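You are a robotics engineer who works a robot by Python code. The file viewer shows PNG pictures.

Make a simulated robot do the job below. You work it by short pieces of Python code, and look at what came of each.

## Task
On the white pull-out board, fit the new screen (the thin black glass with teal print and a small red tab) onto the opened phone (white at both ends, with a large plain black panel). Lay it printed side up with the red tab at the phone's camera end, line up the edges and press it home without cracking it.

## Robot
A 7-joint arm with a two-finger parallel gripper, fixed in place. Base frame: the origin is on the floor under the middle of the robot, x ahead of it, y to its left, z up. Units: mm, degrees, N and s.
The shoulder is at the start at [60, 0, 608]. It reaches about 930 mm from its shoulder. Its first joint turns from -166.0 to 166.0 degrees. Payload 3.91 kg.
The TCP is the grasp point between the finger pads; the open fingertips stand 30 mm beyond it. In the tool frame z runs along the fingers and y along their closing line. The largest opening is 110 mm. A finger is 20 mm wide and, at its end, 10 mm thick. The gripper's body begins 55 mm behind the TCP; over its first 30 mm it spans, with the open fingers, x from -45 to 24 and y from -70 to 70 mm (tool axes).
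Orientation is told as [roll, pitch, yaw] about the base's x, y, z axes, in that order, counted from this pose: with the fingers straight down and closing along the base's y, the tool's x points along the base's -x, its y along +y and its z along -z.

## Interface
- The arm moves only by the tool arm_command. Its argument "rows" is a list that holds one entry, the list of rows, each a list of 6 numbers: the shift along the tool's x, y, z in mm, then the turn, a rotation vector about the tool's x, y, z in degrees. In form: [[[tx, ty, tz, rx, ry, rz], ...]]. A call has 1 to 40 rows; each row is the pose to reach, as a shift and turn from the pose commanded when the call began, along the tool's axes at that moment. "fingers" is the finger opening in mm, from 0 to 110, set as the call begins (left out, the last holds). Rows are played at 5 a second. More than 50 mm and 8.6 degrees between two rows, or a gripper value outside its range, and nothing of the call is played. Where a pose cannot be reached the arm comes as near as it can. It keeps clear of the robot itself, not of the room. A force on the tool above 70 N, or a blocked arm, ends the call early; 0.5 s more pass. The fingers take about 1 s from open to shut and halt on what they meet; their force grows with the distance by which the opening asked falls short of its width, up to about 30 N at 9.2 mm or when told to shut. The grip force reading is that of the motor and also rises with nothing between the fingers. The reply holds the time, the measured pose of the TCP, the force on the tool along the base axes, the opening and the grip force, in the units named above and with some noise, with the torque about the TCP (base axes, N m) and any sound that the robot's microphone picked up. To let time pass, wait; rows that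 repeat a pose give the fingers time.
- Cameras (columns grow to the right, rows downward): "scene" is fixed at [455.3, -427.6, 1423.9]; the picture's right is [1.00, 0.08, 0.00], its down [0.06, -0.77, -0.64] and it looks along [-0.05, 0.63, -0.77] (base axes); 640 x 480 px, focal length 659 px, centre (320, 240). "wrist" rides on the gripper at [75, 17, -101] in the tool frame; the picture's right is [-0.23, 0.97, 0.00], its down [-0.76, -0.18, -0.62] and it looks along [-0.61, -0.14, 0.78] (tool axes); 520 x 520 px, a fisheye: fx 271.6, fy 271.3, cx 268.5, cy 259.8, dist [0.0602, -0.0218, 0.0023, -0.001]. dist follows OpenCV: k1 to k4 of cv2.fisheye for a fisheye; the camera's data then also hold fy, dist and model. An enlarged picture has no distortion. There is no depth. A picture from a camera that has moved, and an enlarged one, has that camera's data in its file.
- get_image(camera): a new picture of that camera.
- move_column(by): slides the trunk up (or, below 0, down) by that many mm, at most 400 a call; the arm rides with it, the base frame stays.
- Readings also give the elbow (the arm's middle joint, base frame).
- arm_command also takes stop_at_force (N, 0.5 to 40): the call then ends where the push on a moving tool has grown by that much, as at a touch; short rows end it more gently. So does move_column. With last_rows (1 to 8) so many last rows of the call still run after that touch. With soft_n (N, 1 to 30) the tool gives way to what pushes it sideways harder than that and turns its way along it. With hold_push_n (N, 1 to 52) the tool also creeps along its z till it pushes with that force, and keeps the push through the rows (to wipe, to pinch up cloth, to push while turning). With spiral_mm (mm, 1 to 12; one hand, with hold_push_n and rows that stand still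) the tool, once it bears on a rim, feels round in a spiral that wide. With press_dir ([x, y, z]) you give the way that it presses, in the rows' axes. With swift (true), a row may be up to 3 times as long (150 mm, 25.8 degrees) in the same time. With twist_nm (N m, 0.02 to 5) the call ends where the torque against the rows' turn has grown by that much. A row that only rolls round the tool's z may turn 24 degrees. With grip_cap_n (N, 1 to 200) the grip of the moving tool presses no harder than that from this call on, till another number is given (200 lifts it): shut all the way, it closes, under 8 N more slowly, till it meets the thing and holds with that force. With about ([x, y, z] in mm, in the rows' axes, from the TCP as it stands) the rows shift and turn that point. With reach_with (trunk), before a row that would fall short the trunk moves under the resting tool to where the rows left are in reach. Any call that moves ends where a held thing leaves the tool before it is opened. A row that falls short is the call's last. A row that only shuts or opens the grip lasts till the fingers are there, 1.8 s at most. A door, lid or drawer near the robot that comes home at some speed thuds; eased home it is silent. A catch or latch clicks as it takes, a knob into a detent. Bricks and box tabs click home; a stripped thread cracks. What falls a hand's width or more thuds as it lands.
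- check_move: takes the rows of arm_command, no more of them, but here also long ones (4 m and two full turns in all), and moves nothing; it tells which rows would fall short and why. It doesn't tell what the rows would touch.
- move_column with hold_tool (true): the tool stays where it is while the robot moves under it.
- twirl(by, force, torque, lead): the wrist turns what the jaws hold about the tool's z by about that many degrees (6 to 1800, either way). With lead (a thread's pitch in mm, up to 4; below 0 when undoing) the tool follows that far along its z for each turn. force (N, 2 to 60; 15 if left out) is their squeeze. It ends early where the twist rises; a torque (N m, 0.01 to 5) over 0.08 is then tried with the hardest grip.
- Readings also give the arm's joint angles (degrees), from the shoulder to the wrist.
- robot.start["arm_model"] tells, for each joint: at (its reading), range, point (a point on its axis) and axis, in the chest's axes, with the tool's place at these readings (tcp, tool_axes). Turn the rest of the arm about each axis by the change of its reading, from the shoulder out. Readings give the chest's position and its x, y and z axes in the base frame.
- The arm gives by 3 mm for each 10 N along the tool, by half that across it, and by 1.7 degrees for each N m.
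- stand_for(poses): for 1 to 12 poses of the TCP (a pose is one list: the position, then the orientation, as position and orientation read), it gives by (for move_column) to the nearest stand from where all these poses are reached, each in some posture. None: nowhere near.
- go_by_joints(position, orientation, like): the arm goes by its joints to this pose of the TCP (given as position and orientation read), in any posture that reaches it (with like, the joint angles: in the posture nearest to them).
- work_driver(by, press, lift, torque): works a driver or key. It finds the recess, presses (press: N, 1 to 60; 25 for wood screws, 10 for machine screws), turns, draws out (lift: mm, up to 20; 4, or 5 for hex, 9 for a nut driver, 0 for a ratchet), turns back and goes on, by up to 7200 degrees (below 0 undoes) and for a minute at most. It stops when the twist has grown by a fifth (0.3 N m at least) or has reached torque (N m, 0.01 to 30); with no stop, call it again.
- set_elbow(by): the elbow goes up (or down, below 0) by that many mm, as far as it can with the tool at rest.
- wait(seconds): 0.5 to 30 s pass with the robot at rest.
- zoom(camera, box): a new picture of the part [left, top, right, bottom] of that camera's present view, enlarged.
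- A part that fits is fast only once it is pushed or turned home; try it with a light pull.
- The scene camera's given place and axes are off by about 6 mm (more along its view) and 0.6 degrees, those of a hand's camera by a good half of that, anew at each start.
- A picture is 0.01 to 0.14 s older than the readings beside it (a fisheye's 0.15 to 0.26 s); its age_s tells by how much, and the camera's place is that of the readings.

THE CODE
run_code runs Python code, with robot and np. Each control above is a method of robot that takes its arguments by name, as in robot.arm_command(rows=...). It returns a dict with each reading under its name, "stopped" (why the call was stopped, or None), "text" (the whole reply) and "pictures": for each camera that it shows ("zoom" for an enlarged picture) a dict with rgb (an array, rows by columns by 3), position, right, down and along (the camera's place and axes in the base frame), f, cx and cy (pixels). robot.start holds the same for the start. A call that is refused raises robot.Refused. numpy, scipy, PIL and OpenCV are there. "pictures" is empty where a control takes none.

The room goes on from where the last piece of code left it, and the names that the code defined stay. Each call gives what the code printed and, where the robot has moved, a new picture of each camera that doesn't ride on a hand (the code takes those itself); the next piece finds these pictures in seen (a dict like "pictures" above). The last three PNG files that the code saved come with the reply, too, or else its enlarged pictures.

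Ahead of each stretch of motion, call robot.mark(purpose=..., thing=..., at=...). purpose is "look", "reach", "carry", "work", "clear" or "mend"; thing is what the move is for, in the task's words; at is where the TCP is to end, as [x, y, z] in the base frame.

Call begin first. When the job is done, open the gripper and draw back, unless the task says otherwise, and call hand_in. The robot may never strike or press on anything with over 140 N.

Request:
begin()

```text
The code runs in /workdir/runs/start0.
time_s: 0.0
position: [320.5, 267.4, 942.4]
orientation: [-0.1, -0.1, -0.1]
contact_force: [0.1, -0.1, 1.0]
moment: [-0.02, -0.02, -0.01]
finger_gap: 109.9
grip_force: 0.0
joint angles: [-74.7, 5.4, -33.7, 62.3, 3.3, 113.1, 42.4]
elbow: [96.7, 57.4, 978.7]
trunk travel left (down, up): [-163.0, 27.0]
chest position: [0.3, 1.2, 608.4]
chest axes: [[1.0, -0.0002, -0.0007], [0.0002, 1.0, -0.0023], [0.0007, 0.0023, 1.0]]
at 0 s; pictures: scene
```

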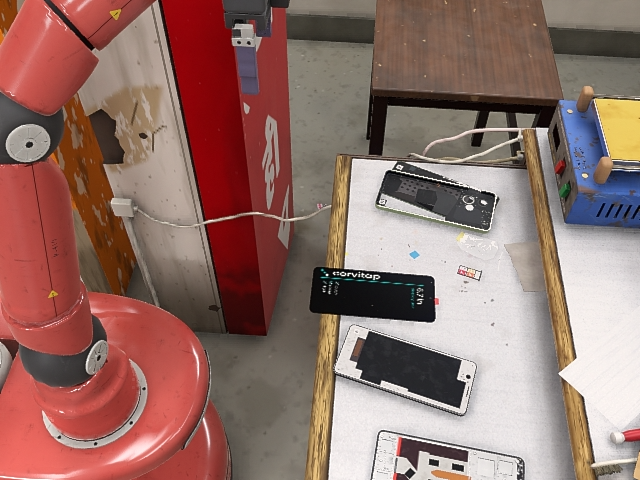

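```python
print(robot.start.keys())
print(robot.start['text'])
print(robot.start['arm_model'])
from PIL import Image
def save(p,name): Image.fromarray(np.asarray(p['rgb']).astype(np.uint8)).save(name)
r=robot.zoom(camera='scene',box=[290,240,500,430]); z0=r['pictures']['zoom']; print({k:v for k,v in z0.items() if k!='rgb'}, z0['rgb'].shape); save(z0,'z0.png')
r=robot.get_image(camera='wrist'); w0=r['pictures']['wrist']; print({k:v for k,v in w0.items() if k!='rgb'}); save(w0,'w0.png')
```

```text
dict_keys(['stopped', 'text', 'time_s', 'position', 'orientation', 'contact_force', 'moment', 'finger_gap', 'grip_force', 'joint angles', 'elbow', 'trunk travel left (down, up)', 'chest position', 'chest axes', 'pictures', 'arm_model'])
time_s: 0.0
position: [320.5, 267.4, 942.4]
orientation: [-0.1, -0.1, -0.1]
contact_force: [0.1, -0.1, 1.0]
moment: [-0.02, -0.02, -0.01]
finger_gap: 109.9
grip_force: 0.0
joint angles: [-74.7, 5.4, -33.7, 62.3, 3.3, 113.1, 42.4]
elbow: [96.7, 57.4, 978.7]
trunk travel left (down, up): [-163.0, 27.0]
chest position: [0.3, 1.2, 608.4]
chest axes: [[1.0, -0.0002, -0.0007], [0.0002, 1.0, -0.0023], [0.0007, 0.0023, 1.0]]
{'at': [-74.68, 5.39, -33.66, 62.29, 3.26, 113.11, 42.42], 'range': [[-164.0, 164.0], [-84.0, 118.0], [-147.0, 147.0], [2.0, 147.0], [-164.0, 164.0], [-115.0, 115.0], [-172.0, 172.0]], 'point': [[59.7, -1.0, -167.2], [59.6, -1.4, 0.3], [62.3, 8.5, 112.1], [97.2, 56.5, 370.2], [159.7, 116.4, 448.8], [319.1, 261.9, 541.8], [319.2, 262.1, 471.8]], 'axis': [[0.0007, 0.0023, -1.0], [-0.9645, 0.2642, -0.0001], [0.0241, 0.0883, 0.9958], [-0.657, 0.7521, -0.0508], [0.6782, 0.6192, 0.3957], [-0.6747, 0.7381, 0.0015], [0.0015, 0.0034, -1.0]], 'slides': [False, False, False, False, False, False, False], 'tcp': [319.4, 262.6, 336.8], 'tool_axes':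 [[-1.0, -0.0003, -0.0015], [-0.0003, 1.0, 0.0034], [0.0015, 0.0034, -1.0]]}
{'position': array([ 455.3, -427.6, 1423.9]), 'right': array([0.9966, 0.0822, 0.    ]), 'down': array([ 0.0634, -0.7684, -0.6368]), 'along': array([-0.0523,  0.6346, -0.771 ]), 'f': 1665.8, 'cx': 130.5, 'cy': 0.0, 'age_s': 0.095} (480, 640, 3)
{'position': array([ 246.6,  285.4, 1044.4]), 'right': array([ 0.2274,  0.9738, -0.002 ]), 'down': array([ 0.7623, -0.1768,  0.6227]), 'along': array([ 0.6059, -0.1431, -0.7826]), 'f': 271.6, 'cx': 268.5, 'cy': 259.8, 'fy': 271.3, 'dist': array([ 0.0602, -0.0218,  0.0023, -0.001 ]), 'model': 'fisheye', 'age_s': 0.208}
at 0 s; pictures: z0.png, w0.png
```

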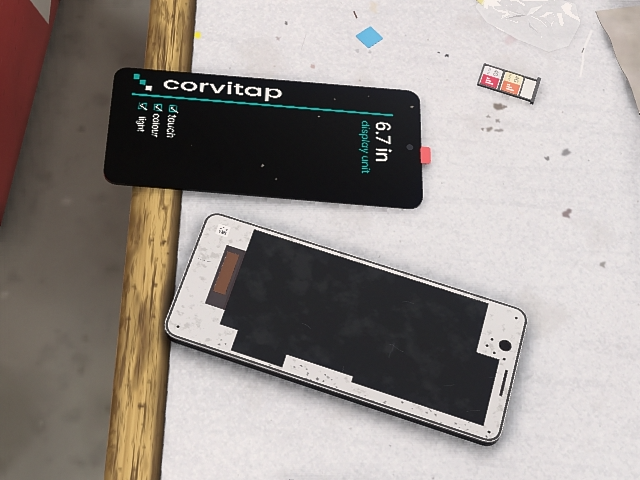

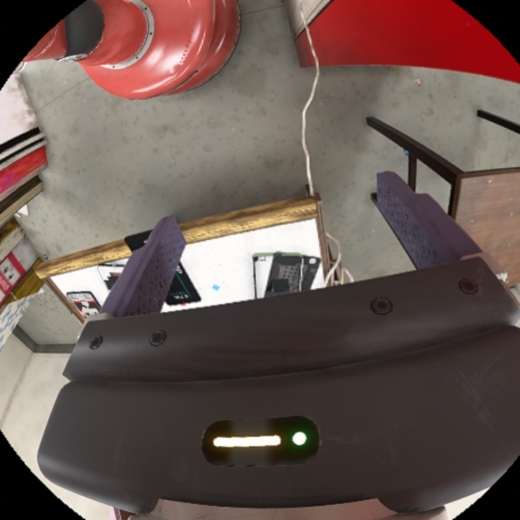

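```python
Z={}
def zoom(cam,box,name):
    r=robot.zoom(camera=cam,box=box); p=r['pictures']['zoom']; Z[name]=p; save(p,name+'.png'); return p
p=zoom('scene',[300,255,406,335],'z1'); print({k:v for k,v in p.items() if k!='rgb'})
p=zoom('scene',[320,310,426,390],'z2')
p=zoom('scene',[390,345,496,425],'z3')
```

```text
{'position': array([ 455.3, -427.6, 1423.9]), 'right': array([0.9966, 0.0822, 0.    ]), 'down': array([ 0.0634, -0.7684, -0.6368]), 'along': array([-0.0523,  0.6346, -0.771 ]), 'f': 3956.4, 'cx': 122.0, 'cy': -90.0, 'age_s': 0.095}
at 0 s; pictures: z1.png, z2.png, z3.png
```

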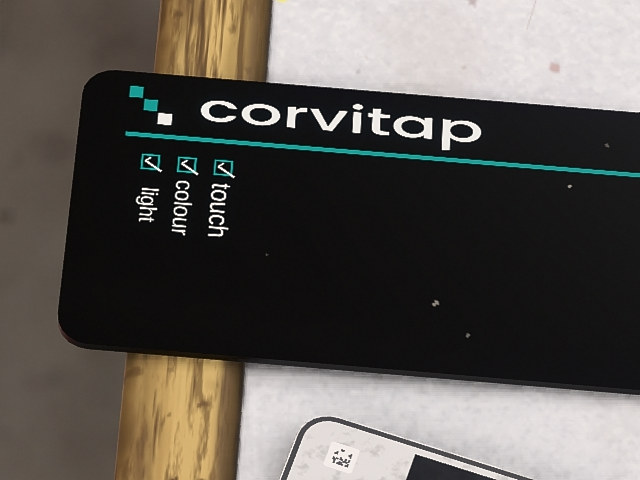

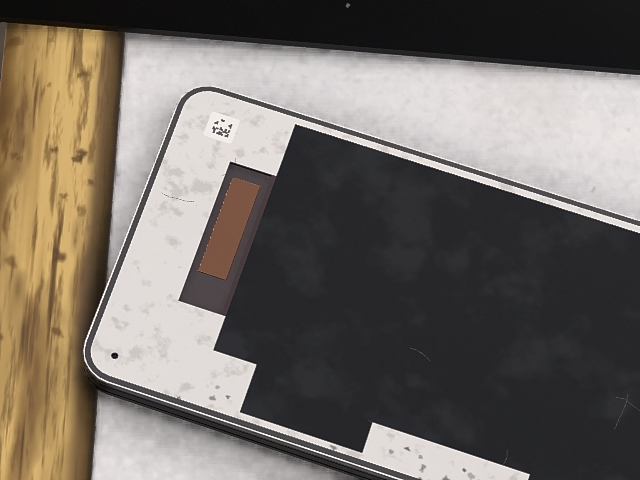

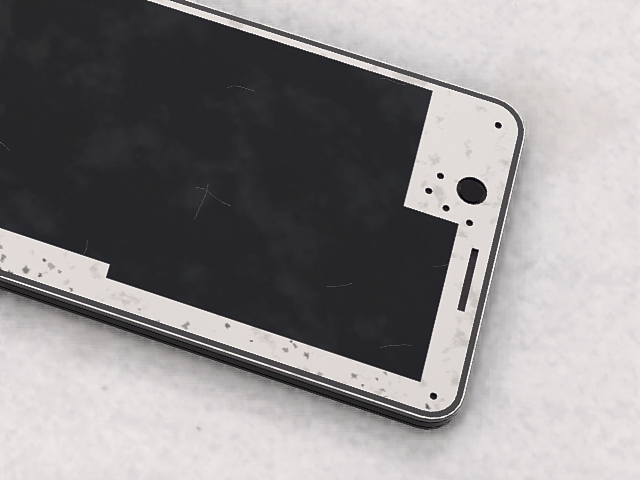

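```python
p=zoom('scene',[370,260,476,340],'z4')
p=zoom('wrist',[90,200,230,340],'zw1'); print({k:v for k,v in p.items() if k!='rgb'},p['rgb'].shape)
p=zoom('wrist',[200,180,340,320],'zw2'); print({k:v for k,v in p.items() if k!='rgb'})
```

```text
{'position': array([ 246.6,  285.4, 1044.4]), 'right': array([ 0.2274,  0.9738, -0.002 ]), 'down': array([ 0.7623, -0.1768,  0.6227]), 'along': array([ 0.6059, -0.1431, -0.7826]), 'f': 824.9, 'cx': 637.6, 'cy': 221.8, 'age_s': 0.208} (520, 520, 3)
{'position': array([ 246.6,  285.4, 1044.4]), 'right': array([ 0.2274,  0.9738, -0.002 ]), 'down': array([ 0.7623, -0.1768,  0.6227]), 'along': array([ 0.6059, -0.1431, -0.7826]), 'f': 965.8, 'cx': 254.2, 'cy': 297.5, 'age_s': 0.208}
at 0 s; pictures: z4.png, zw1.png, zw2.png
```

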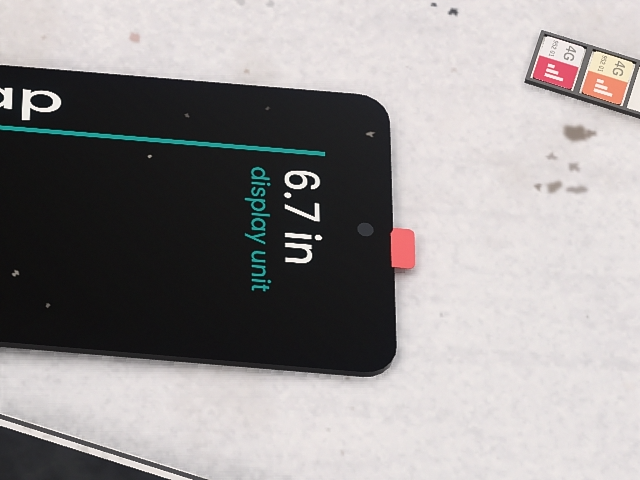

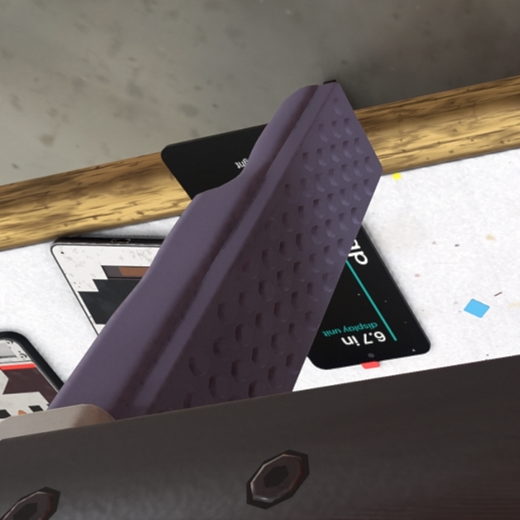

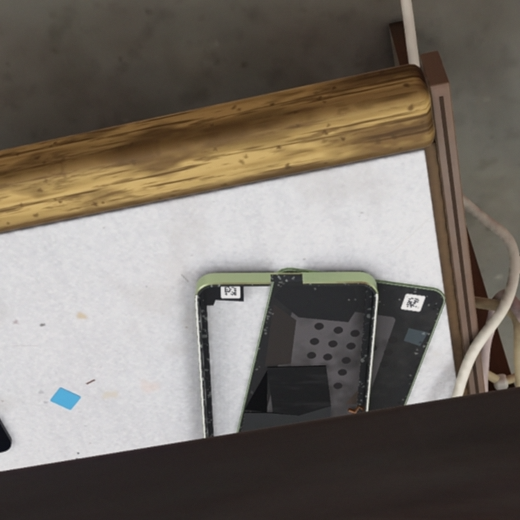

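```python
import cv2
def ray(p,u,v):
    if p.get('model')=='fisheye':
        K=np.array([[p['f'],0,p['cx']],[0,p['fy'],p['cy']],[0,0,1.]])
        x,y=cv2.fisheye.undistortPoints(np.array([[[u,v]]],float),K,np.array(p['dist'],float))[0,0]
    else:
        x=(u-p['cx'])/p['f']; y=(v-p['cy'])/p['f']
    d=x*np.array(p['right'])+y*np.array(p['down'])+np.array(p['along'])
    return np.array(p['position'],float), d/np.linalg.norm(d)
def tri(*obs):
    A=np.zeros((3,3));b=np.zeros(3);rs=[ray(*o) for o in obs]
    for o,d in rs:
        M=np.eye(3)-np.outer(d,d);A+=M;b+=M@o
    X=np.linalg.solve(A,b)
    return X.round(1),[round(float(np.linalg.norm(np.cross(X-o,d))),1) for o,d in rs]
def onz(p,u,v,z):
    o,d=ray(p,u,v); return o+d*(z-o[2])/d[2]
def proj(p,X):
    X=np.atleast_2d(X)-np.array(p['position']); x=X@np.array(p['right']);y=X@np.array(p['down']);z=X@np.array(p['along'])
    return np.stack([p['cx']+p['f']*x/z,p['cy']+p['f']*y/z],1)
print('blue',tri((z0,369.5,37),(Z['zw1'],477,308.5)),tri((z0,369.5,37),(Z['zw2'],66,398)))
print('yellow',tri((z0,197,35),(Z['zw1'],397,176)))
print('tab',tri((Z['z4'],403,248),(Z['zw1'],371.5,365)))
print('camhole',tri((Z['z4'],365,229.5),(Z['zw1'],371,355)))
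print('phone dot', tri((Z['z2'],114.5,355.5),(Z['zw1'],62,252)))
s0=robot.start['pictures']['scene']
print('corner',tri((s0,351,159),(Z['zw2'],424,151)))
```

```text
blue (array([535. , 129.8, 725.7]), [2.6, 2.6]) (array([534.9, 129.9, 725.4]), [2.9, 2.9])
yellow (array([443.1, 123.5, 726.4]), [2.7, 2.7])
tab (array([562.7,  55.7, 726.8]), [2.3, 2.3])
camhole (array([554.6,  59.4, 727.3]), [2.4, 2.4])
phone dot (array([444. , -54. , 733.5]), [2.6, 2.6])
corner (array([440.3, 306.4, 727.9]), [2.3, 2.3])
at 0 s; pictures: none, as the robot has not moved
```

```python
def ortho(p,z,x0,x1,y0,y1,s=4):
    # image: columns = x, rows = -y
    xs=np.arange(x0,x1,1/s); ys=np.arange(y1,y0,-1/s)
    X,Y=np.meshgrid(xs,ys); P=np.stack([X.ravel(),Y.ravel(),np.full(X.size,z)],1)
    uv=proj(p,P).reshape(X.shape+(2,)).astype(np.float32)
    return cv2.remap(np.asarray(p['rgb']).astype(np.uint8),uv[...,0],uv[...,1],cv2.INTER_CUBIC)
im=ortho(z0,728,380,620,-120,120,4)
for x in range(380,621,20):
    cv2.line(im,((x-380)*4,0),((x-380)*4,12),(255,0,0),1); cv2.putText(im,str(x),((x-380)*4,25),0,0.4,(255,0,0))
for y in range(-120,121,20):
    cv2.line(im,(0,(120-y)*4),(12,(120-y)*4),(255,0,0),1); cv2.putText(im,str(y),(14,(120-y)*4),0,0.4,(255,0,0))
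Image.fromarray(im).save('o.png')
for n,pts in [('z1',[(120,70),(630,110),(80,100),(59,310),(95,344),(630,389)]),('z4',[(10,66),(355,93),(390,130),(396,340),(360,371),(10,342)])]:
    for u,v in pts: print(n,u,v,onz(Z[n],u,v,728).round(1))
for n,pts in [('z2',[(220,88),(630,216),(176,110),(85,340),(105,382),(380,473)]),('z3',[(190,0),(500,95),(524,135),(464,395),(420,421),(10,283)])]:
    for u,v in pts: print(n,u,v,onz(Z[n],u,v,734).round(1))
```

```text
z1 120 70 [411.4  99.5 728. ]
z1 630 110 [523.6  97.7 728. ]
z1 80 100 [403.4  90.5 728. ]
z1 59 310 [403.9  35.2 728. ]
z1 95 344 [412.1  27.4 728. ]
z1 630 389 [523.7  25.4 728. ]
z4 10 66 [479.9  97.9 728. ]
z4 355 93 [555.2  96.8 728. ]
z4 390 130 [562.5  87.4 728. ]
z4 396 340 [562.3  33.3 728. ]
z4 360 371 [554.6  25.1 728. ]
z4 10 342 [482.2  26.2 728. ]
z2 220 88 [464.    9.6 734. ]
z2 630 216 [547.  -13.6 734. ]
z2 176 110 [455.3   3.7 734. ]
z2 85 340 [440.5 -50.2 734. ]
z2 105 382 [445.  -58.9 734. ]
z2 380 473 [498.5 -73.9 734. ]
z3 190 0 [543.  -12.5 734. ]
z3 500 95 [603.4 -29.  734. ]
z3 524 135 [607.5 -37.5 734. ]
z3 464 395 [592.6 -93.1 734. ]
z3 420 421 [584.2 -98.9 734. ]
z3 10 283 [508.  -77.2 734. ]
at 0 s; pictures: o.png
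```

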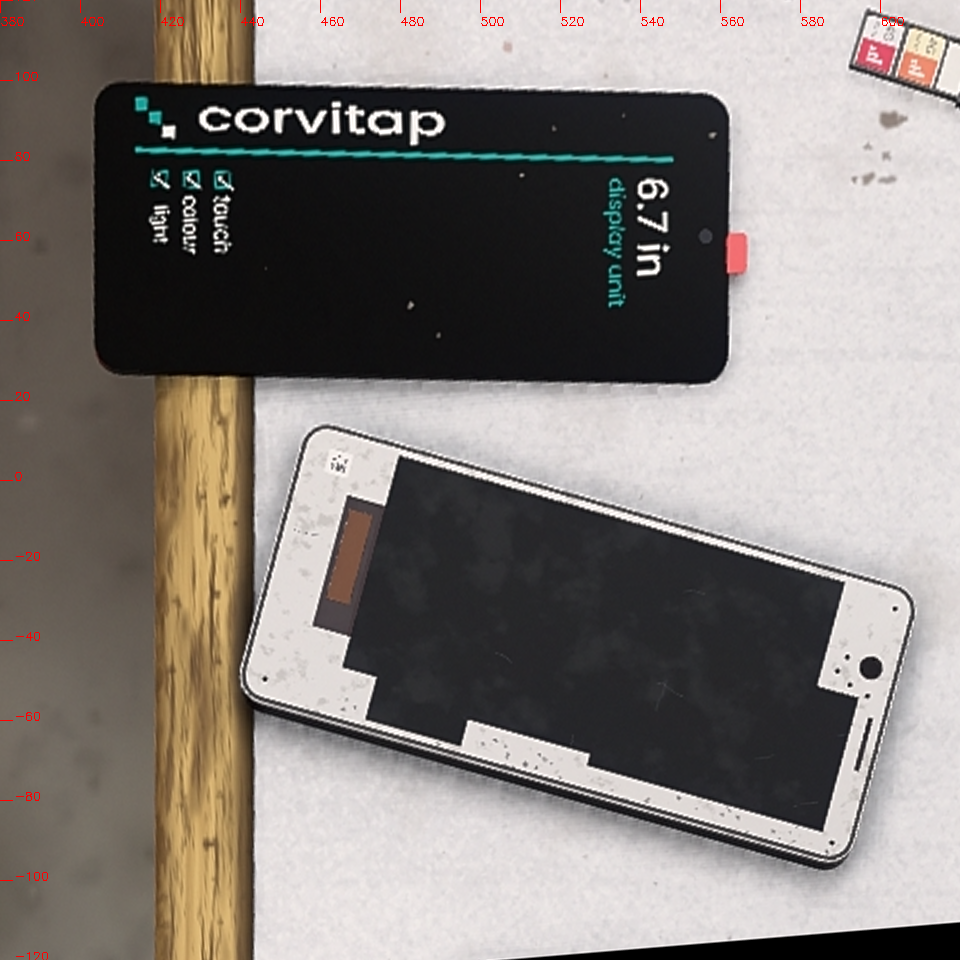

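```python
from scipy.spatial.transform import Rotation as Rot
R0=np.diag([-1.,1,-1])
def Rof(o): return Rot.from_euler('xyz',o,degrees=True).as_matrix()@R0
def oof(R): return Rot.from_matrix(R@R0.T).as_euler('xyz',degrees=True)
cmd={'p':np.array(robot.start['position'],float),'R':Rof(robot.start['orientation'])}
def mkrows(p,o,speed=150,wspeed=30,nmin=2,frm=None):
    frm=frm or cmd
    d=frm['R'].T@(np.array(p,float)-frm['p']); rv=Rot.from_matrix(frm['R'].T@Rof(o)).as_rotvec(degrees=True)
    n=int(max(nmin,np.ceil(np.linalg.norm(d)/speed*5),np.ceil(np.linalg.norm(rv)/wspeed*5)))
    t=np.arange(1,n+1)/n; s=t*t*(3-2*t)
    return [[float(x) for x in np.r_[d*k,rv*k]] for k in s]
for p,o in [([455,85,860],[0,0,0]),([483,60,757],[0,1.4,0]),([524,-45,764],[0,0,-15.5]),([585,-62,764],[0,0,-15.5]),([463,-28,764],[0,0,-15.5])]:
    print(p,robot.check_move(rows=[mkrows(p,o)])['text'])
```

```text
[455, 85, 860] every row is in reach
[483, 60, 757] every row is in reach
[524, -45, 764] every row is in reach
[585, -62, 764] every row is in reach
[463, -28, 764] every row is in reach
at 0 s; pictures: scene
```

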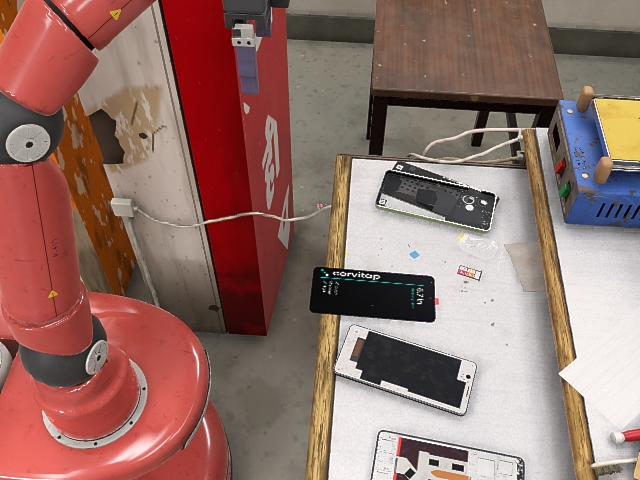

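```python
def mosaic(l=290,t=200,nx=3,ny=4,S=6):
    # virtual scene camera at S x
    W,H=int((nx*90+10)*S),int((ny*66+10)*S)
    acc=np.zeros((H,W,3),np.float32);cnt=np.zeros((H,W,1),np.float32)
    f=659.4*S;cx=(320-l)*S;cy=(240-t)*S
    for i in range(nx):
        for j in range(ny):
            p=robot.zoom(camera='scene',box=[l+i*90,t+j*66,l+i*90+106,t+j*66+80])['pictures']['zoom']
            k=f/p['f'];M=np.array([[k,0,cx-k*p['cx']],[0,k,cy-k*p['cy']]])
            a=cv2.warpAffine(np.asarray(p['rgb']).astype(np.float32),M,(W,H));m=cv2.warpAffine(np.ones(p['rgb'].shape[:2],np.float32),M,(W,H))
            acc+=a;cnt+=m[...,None]
    q=dict(p);q.update(rgb=(acc/np.maximum(cnt,1e-3)).clip(0,255).astype(np.uint8),f=f,cx=cx,cy=cy);return q
M0=mosaic(); save(M0,'M0.png')
def brief(r): print({k:r[k] for k in ['time_s','position','orientation','contact_force','moment','finger_gap','grip_force','stopped'] if k in r})
def go(p,o,speed=150,wspeed=30,nmin=2,**kw):
    r=robot.arm_command(rows=[mkrows(p,o,speed,wspeed,nmin)],**kw)
    if r['stopped']: cmd['p']=np.array(r['position'],float);cmd['R']=Rof(r['orientation'])
    else: cmd['p']=np.array(p,float);cmd['R']=Rof(o)
    return r
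robot.mark(purpose='reach',thing='the new screen',at=[483,61,757])
r=go([483,61,850],[0,0,-0.5],speed=160,fingers=88); print(r['text']); rA=r
wA=robot.get_image(camera='wrist')['pictures']['wrist']; save(wA,'wA.png')
```

```text
time_s: 2.9
position: [483.9, 60.3, 850.6]
orientation: [0.2, 0.1, -0.4]
contact_force: [-0.3, 0.2, 1.1]
moment: [-0.02, 0.01, -0.03]
finger_gap: 88.1
grip_force: 0.0
joint angles: [-46.2, 10.6, -47.1, 74.7, 8.1, 98.0, 1.1]
elbow: [145.2, 48.6, 968.3]
joints allow a turn about the tool's z of: [200.0, -170.0]
trunk travel left (down, up): [-163.0, 27.0]
chest position: [0.8, 0.7, 608.4]
chest axes: [[1.0, 0.0, -0.0016], [0.0, 1.0, -0.0016], [0.0016, 0.0016, 1.0]]
at 3 s; pictures: scene, M0.png, wA.png
```

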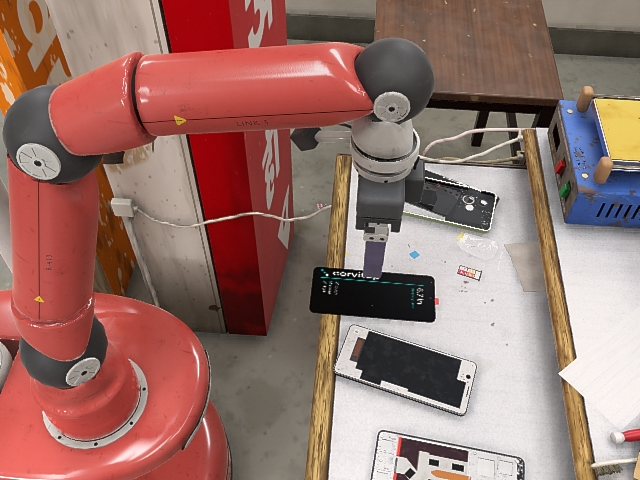

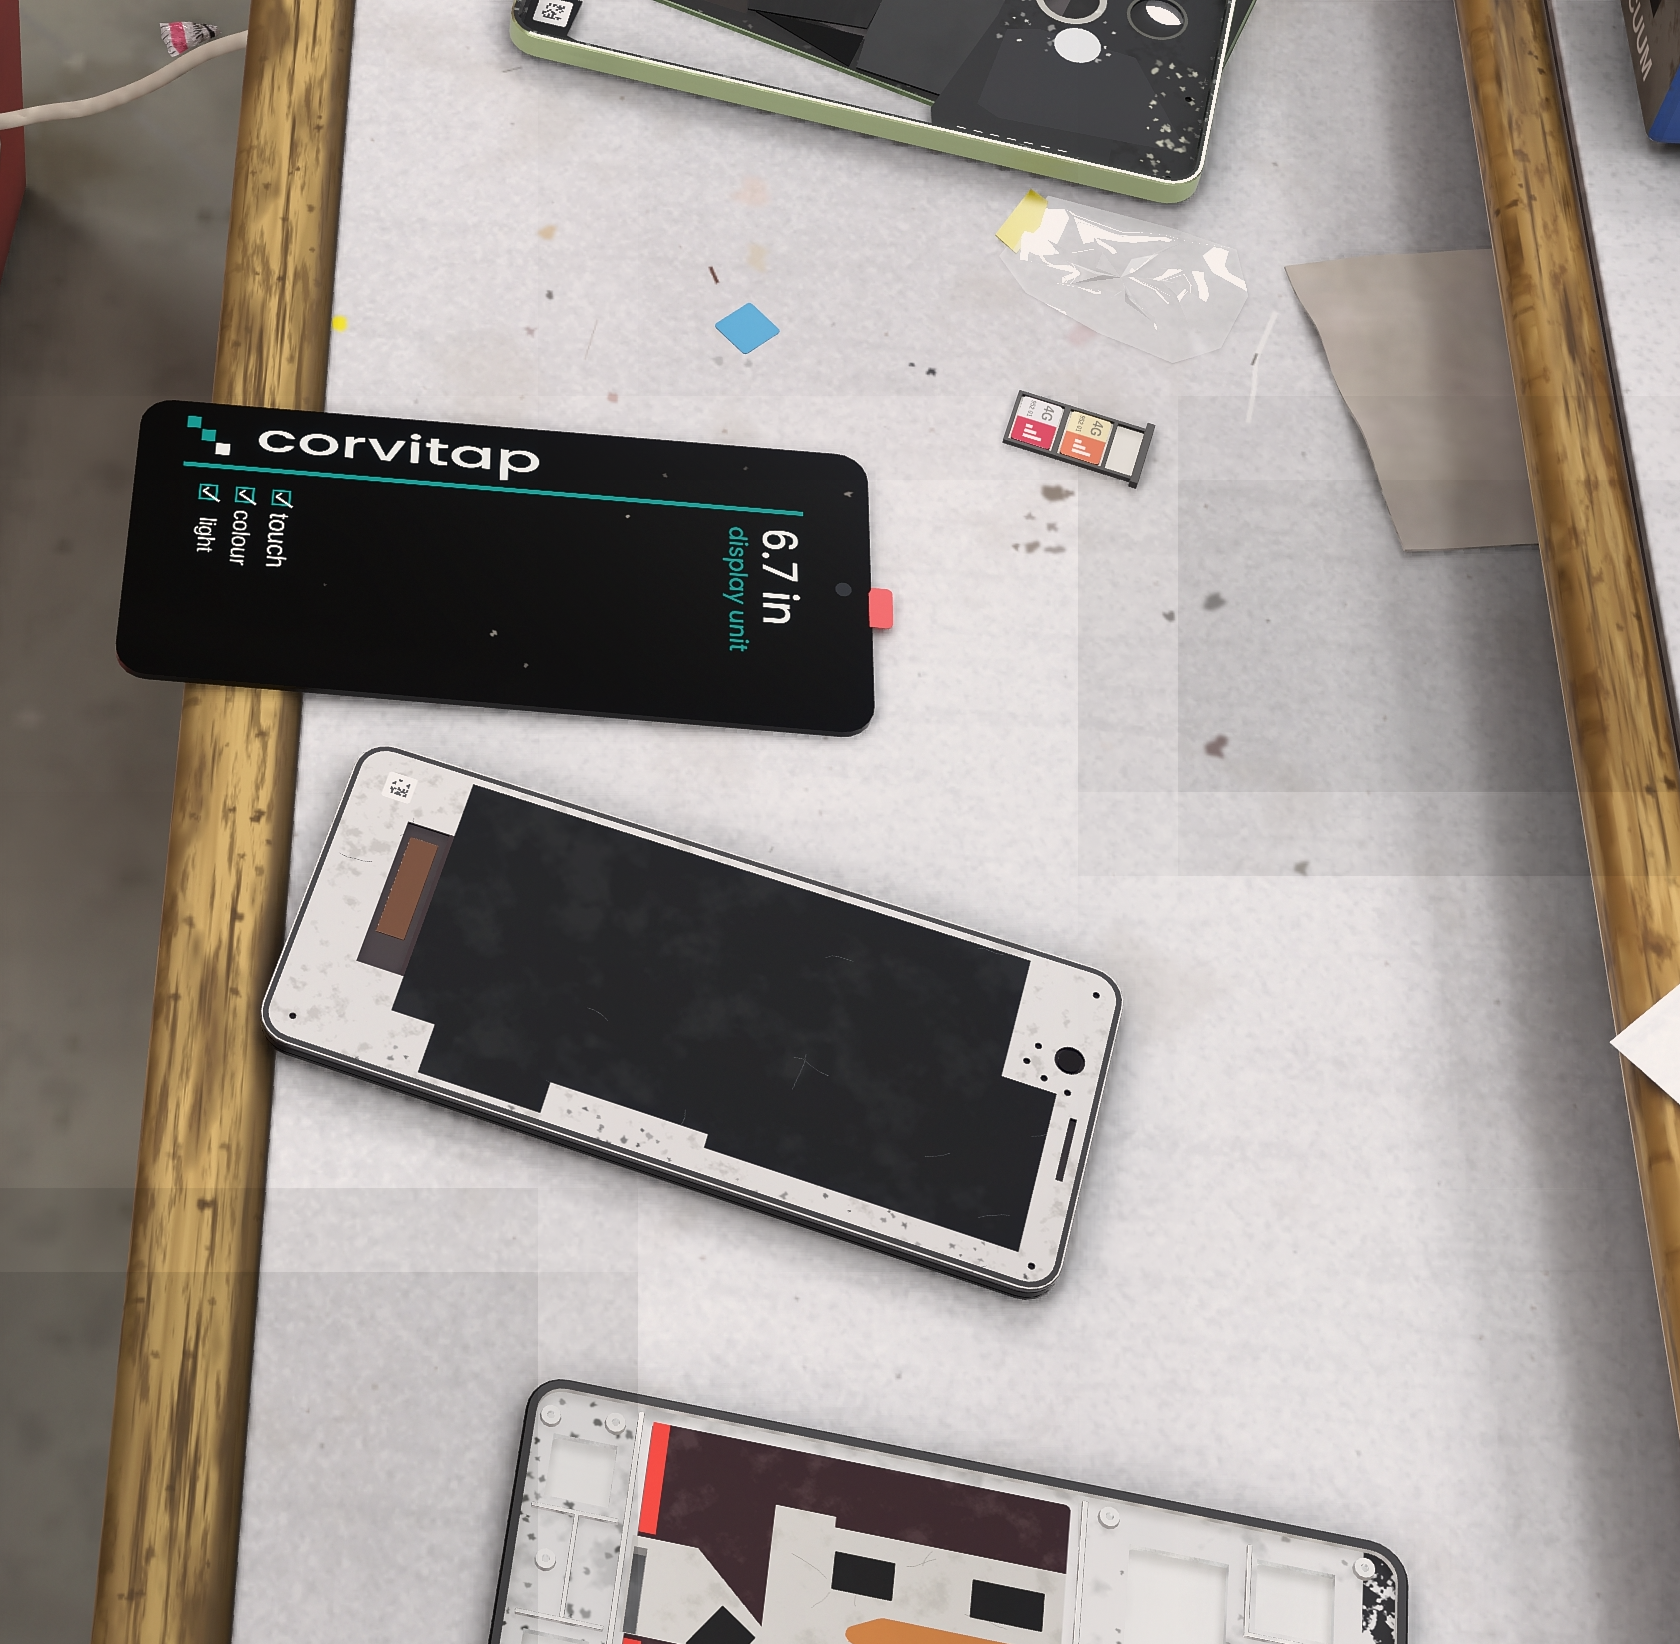

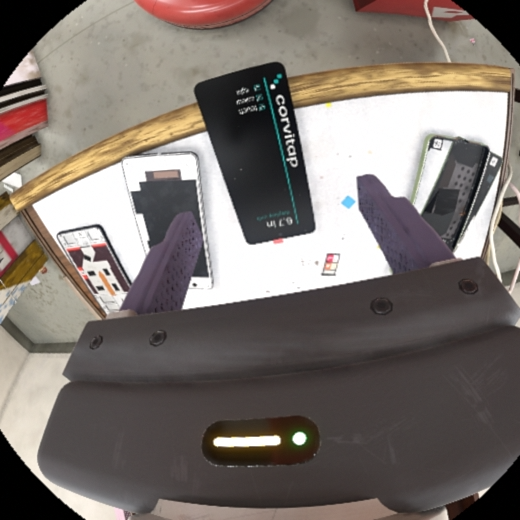

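```python
p=zoom('wrist',[170,50,380,260],'a1');print({k:v for k,v in p.items() if k!='rgb'})
p=zoom('wrist',[100,140,260,300],'a2')
p=zoom('scene',[325,215,431,295],'a3')
```

```text
{'position': array([409.6,  79.5, 952.5]), 'right': array([0.2336, 0.9724, 0.0025]), 'down': array([ 0.7614, -0.1844,  0.6215]), 'along': array([ 0.6047, -0.1432, -0.7834]), 'f': 518.7, 'cx': 241.9, 'cy': 519.3, 'age_s': 0.21}
at 3 s; pictures: a1.png, a2.png, a3.png
```

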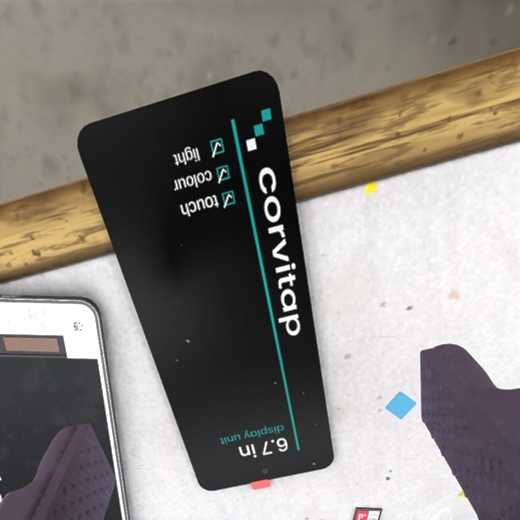

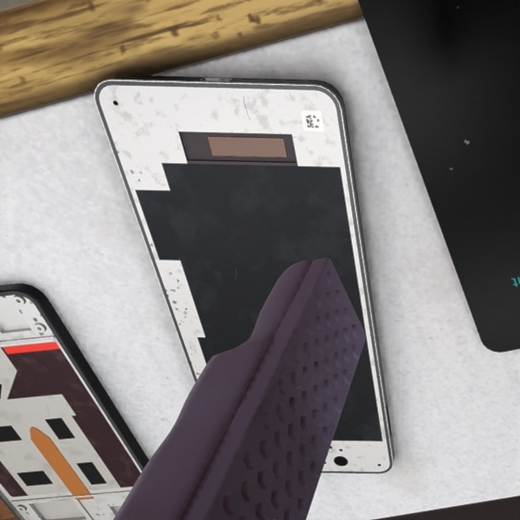

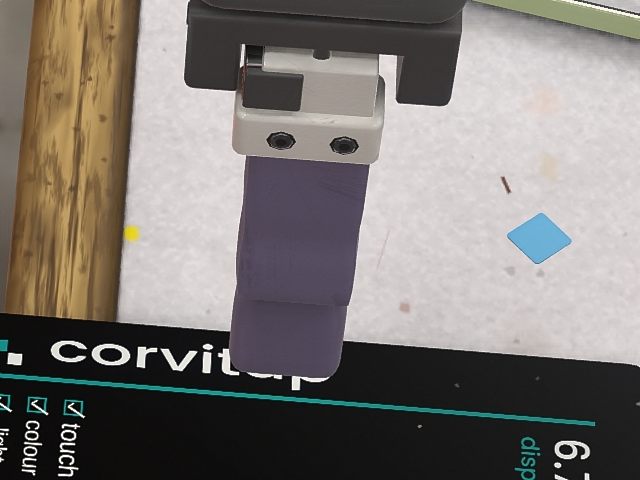

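```python
F={'s_wsq':(215,442,731.5),'s_c1':(208,492,731.5),'s_c3':(282,498,731),'s_p':(520,462,730),'s_v':(380,450,730.5),'s_67':(780,545,728),'s_in':(780,610,728),'s_unit':(738,635,728),'s_sp':(493,633,730),'s_light':(215,545,731.5),
'b_yel':(339,323,726),'b_blue':(747,328,726),'b_1':(549,294,726),'b_2':(613,397,726),'b_3':(925,369,726),'b_4':(1050,500,726),'b_5':(1214,601,726),'b_6':(1216,745,726),'b_7':(546,232,726),'b_8':(713,275,726),
'p_dot':(292,1015,734),'p_qr':(400,787,734),'p_c1':(473,789,734),'p_c2':(392,1010,734),'p_c3':(433,1025,734),'p_c4':(550,1083,734),'p_c5':(706,1134,734),'p_cam':(1066,1060,734),'p_d2':(1096,995,734),'p_d3':(1031,1266,734),'p_c6':(1002,1076,734),'p_c7':(1028,965,734)}
FX={k:onz(M0,*v) for k,v in F.items()}
def projf(p,X):
    X=np.atleast_2d(X)-np.array(p['position']); c=np.stack([X@p['right'],X@p['down'],X@p['along']],1)
    K=np.array([[p['f'],0,p['cx']],[0,p['fy'],p['cy']],[0,0,1.]])
    return cv2.fisheye.projectPoints(c[:,None,:],np.zeros(3),np.zeros(3),K,np.array(p['dist'],float))[0][:,0]
def patch(p,X,h,s=6):
    g=np.arange(-h*s,h*s+1)/s
    A,B=np.meshgrid(g,g);P=np.stack([X[0]+A.ravel(),X[1]+B.ravel(),np.full(A.size,X[2])],1)
    uv=proj(p,P).reshape(A.shape+(2,)).astype(np.float32)-0.5
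    return cv2.remap(np.asarray(p['rgb']).astype(np.float32),uv[...,0],uv[...,1],cv2.INTER_CUBIC)
def match(k,p,h=None,srch=9,s=6,off=(0,0,0)):
    X=FX[k]; h=h or (3 if k in('p_dot','p_d2','p_d3','b_yel','p_c1','p_c7') else 5)
    T=cv2.GaussianBlur(patch(M0,X,h,s),(0,0),1.2); X=X+np.array(off); I=cv2.GaussianBlur(patch(p,X,h+srch,s),(0,0),1.)
    c=cv2.matchTemplate(I,T,cv2.TM_CCOEFF_NORMED); j,i=np.unravel_index(c.argmax(),c.shape)
    if not(0<i<c.shape[1]-1 and 0<j<c.shape[0]-1): return None,0,None
    di=(c[j,i-1]-c[j,i+1])/(2*(c[j,i-1]+c[j,i+1]-2*c[j,i]));dj=(c[j-1,i]-c[j+1,i])/(2*(c[j-1,i]+c[j+1,i]-2*c[j,i]))
    d=np.array([(i+di)/s-srch,(j+dj)/s-srch,0])
    uv=proj(p,X+d)[0]
    return np.array([(uv[0]-p['cx'])/p['f'],(uv[1]-p['cy'])/p['f']]),float(c[j,i]),d
def observe(keys,thr=0.8,srch=9):
    w=robot.get_image(camera='wrist')['pictures']['wrist']; out={};ps=[]
    for k in keys:
        u,v=projf(w,FX[k])[0]
        if not(45<u<475 and 10<v<475): continue
        v=max(v,45)
        try: p=robot.zoom(camera='wrist',box=[int(u-44),int(v-44),int(u+44),int(v+44)])['pictures']['zoom']
        except robot.Refused as e: print(k,e);continue
        ps.append(p)
        xy,c,d=match(k,p,srch=srch)
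        print(k,round(c,2),None if d is None else d[:2].round(2))
        if c>thr: out[k]=xy
    print(np.std([p['position'] for p in ps],0))
    return {'pos':np.mean([p['position'] for p in ps],0),'R':np.mean([np.stack([p['right'],p['down'],p['along']],1) for p in ps],0),'obs':out}
VA=observe(F)
V0={'pos':w0['position'],'R':np.stack([w0['right'],w0['down'],w0['along']],1),'obs':{}}
for k in F:
    for n in['zw2','zw1']:
        u,v=proj(Z[n],FX[k])[0]
        if 10<u<510 and 10<v<510:
            xy,c,d=match(k,Z[n]); 
            if c>0.8: print('V0',k,n,round(c,2),d.round(2)); V0['obs'][k]=xy
save(wA,'wA.png')
```

```text
s_wsq 0.99 [-2.23 -3.47]
s_c1 0.99 [-2.22 -3.36]
s_c3 0.97 [-2.19 -3.43]
s_p 0.99 [-2.22 -3.4 ]
s_v 0.99 [-2.25 -3.63]
s_67 0.99 [-1.71 -3.69]
s_in 0.99 [-1.53 -3.54]
s_unit 0.98 [-1.54 -3.7 ]
s_sp 0.95 [-1.99 -3.04]
s_light 0.97 [-2.19 -3.19]
b_yel 0.99 [-1.97 -4.55]
b_blue 0.98 [-2.   -4.23]
b_1 0.99 [-2.05 -4.43]
b_2 0.93 [-1.99 -4.15]
b_3 0.99 [-1.96 -3.78]
b_4 1.0 [-1.9  -3.31]
b_5 1.0 [-1.72 -2.82]
b_6 1.0 [-1.51 -2.58]
b_7 0.99 [-2.16 -4.65]
b_8 0.35 [5.3  0.09]
p_dot 0.99 [-1.9  -3.14]
p_qr 0.99 [-1.99 -2.98]
p_c1 0.99 [-1.93 -2.69]
p_c2 1.0 [-1.86 -2.69]
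p_c3 1.0 [-1.82 -2.58]
p_c4 1.0 [-1.73 -1.92]
p_c5 1.0 [-1.82 -1.27]
p_cam 0.98 [-2.43  0.16]
p_d2 0.98 [-2.6   0.15]
p_d3 0.49 [-6.46  8.68]
p_c6 0.93 [-0.89  5.08]
p_c7 0.99 [-2.46 -0.23]
[1.70530257e-13 0.00000000e+00 0.00000000e+00]
V0 s_p zw1 0.96 [-5.52 -1.14  0.  ]
V0 s_67 zw1 0.92 [-4.97 -1.86  0.  ]
V0 s_in zw1 0.92 [-4.92 -1.74  0.  ]
V0 s_unit zw1 0.83 [-4.75 -1.96  0.  ]
V0 b_yel zw1 0.99 [-4.97 -3.07  0.  ]
V0 b_blue zw2 0.95 [-5.49 -2.51  0.  ]
V0 b_blue zw1 0.94 [-5.3  -2.44  0.  ]
V0 b_1 zw2 0.99 [-5.32 -2.87  0.  ]
V0 b_1 zw1 0.99 [-5.17 -2.8   0.  ]
V0 b_2 zw1 0.92 [-5.16 -2.38  0.  ]
V0 b_7 zw2 0.98 [-5.38 -3.15  0.  ]
V0 b_7 zw1 0.98 [-5.23 -3.07  0.  ]
V0 b_8 zw2 0.98 [-5.61 -2.61  0.  ]
V0 b_8 zw1 0.96 [-5.45 -2.49  0.  ]
V0 p_dot zw1 0.96 [-4.83 -1.06  0.  ]
V0 p_c2 zw1 0.99 [-4.89 -0.4   0.  ]
V0 p_c3 zw1 0.99 [-5.   -0.29  0.  ]
V0 p_c5 zw1 0.83 [-2.7   5.76  0.  ]
at 3 s; pictures: wA.png
```

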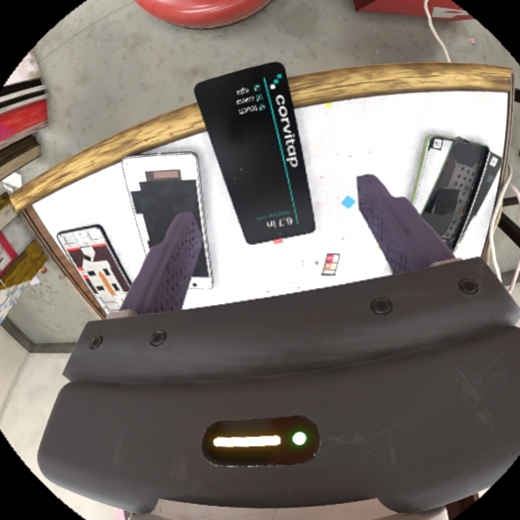

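```python
VA['obs'].pop('p_c6',None);V0['obs'].pop('p_c5',None)
VA['tp']=np.array(rA['position']);VA['tR']=Rof(rA['orientation'])
V0['tp']=np.array(robot.start['position']);V0['tR']=Rof(robot.start['orientation'])
for V in(V0,VA): print(V['tR'].T@(V['pos']-V['tp']),'\n',(V['tR'].T@V['R']).round(4))
p1=zoom('wrist',[135,195,223,283],'f1');p2=zoom('wrist',[335,160,423,248],'f2')
for p,sg,n in((p1,-1,'f1'),(p2,1,'f2'),(Z['a3'],-1,'a3')):
    im=np.array(p['rgb']).astype(np.uint8).copy()
    im=(255*(im/255.)**0.6).astype(np.uint8); im=cv2.resize(im,None,fx=2,fy=2,interpolation=cv2.INTER_CUBIC)
    for x in(-10,10):
        for y in (44.05,54.05):
            for z in (30,10):
                u,v=proj(p,VA['tp']+VA['tR']@np.array([x,sg*y,z]))[0]*2; cv2.circle(im,(int(u),int(v)),3,(255,0,0) if y<50 else (0,200,0),-1)
    Image.fromarray(im).save(n+'m.png')
```

```text
[  73.75316726   17.69271717 -102.15991425] 
 [[-2.257e-01 -7.637e-01 -6.048e-01]
 [ 9.742e-01 -1.766e-01 -1.407e-01]
 [ 7.000e-04 -6.211e-01  7.839e-01]]
[  74.60996515   19.03595403 -101.70410785] 
 [[-2.268e-01 -7.616e-01 -6.071e-01]
 [ 9.740e-01 -1.769e-01 -1.417e-01]
 [ 5.000e-04 -6.235e-01  7.819e-01]]
at 3 s; pictures: f1m.png, f2m.png, a3m.png
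```

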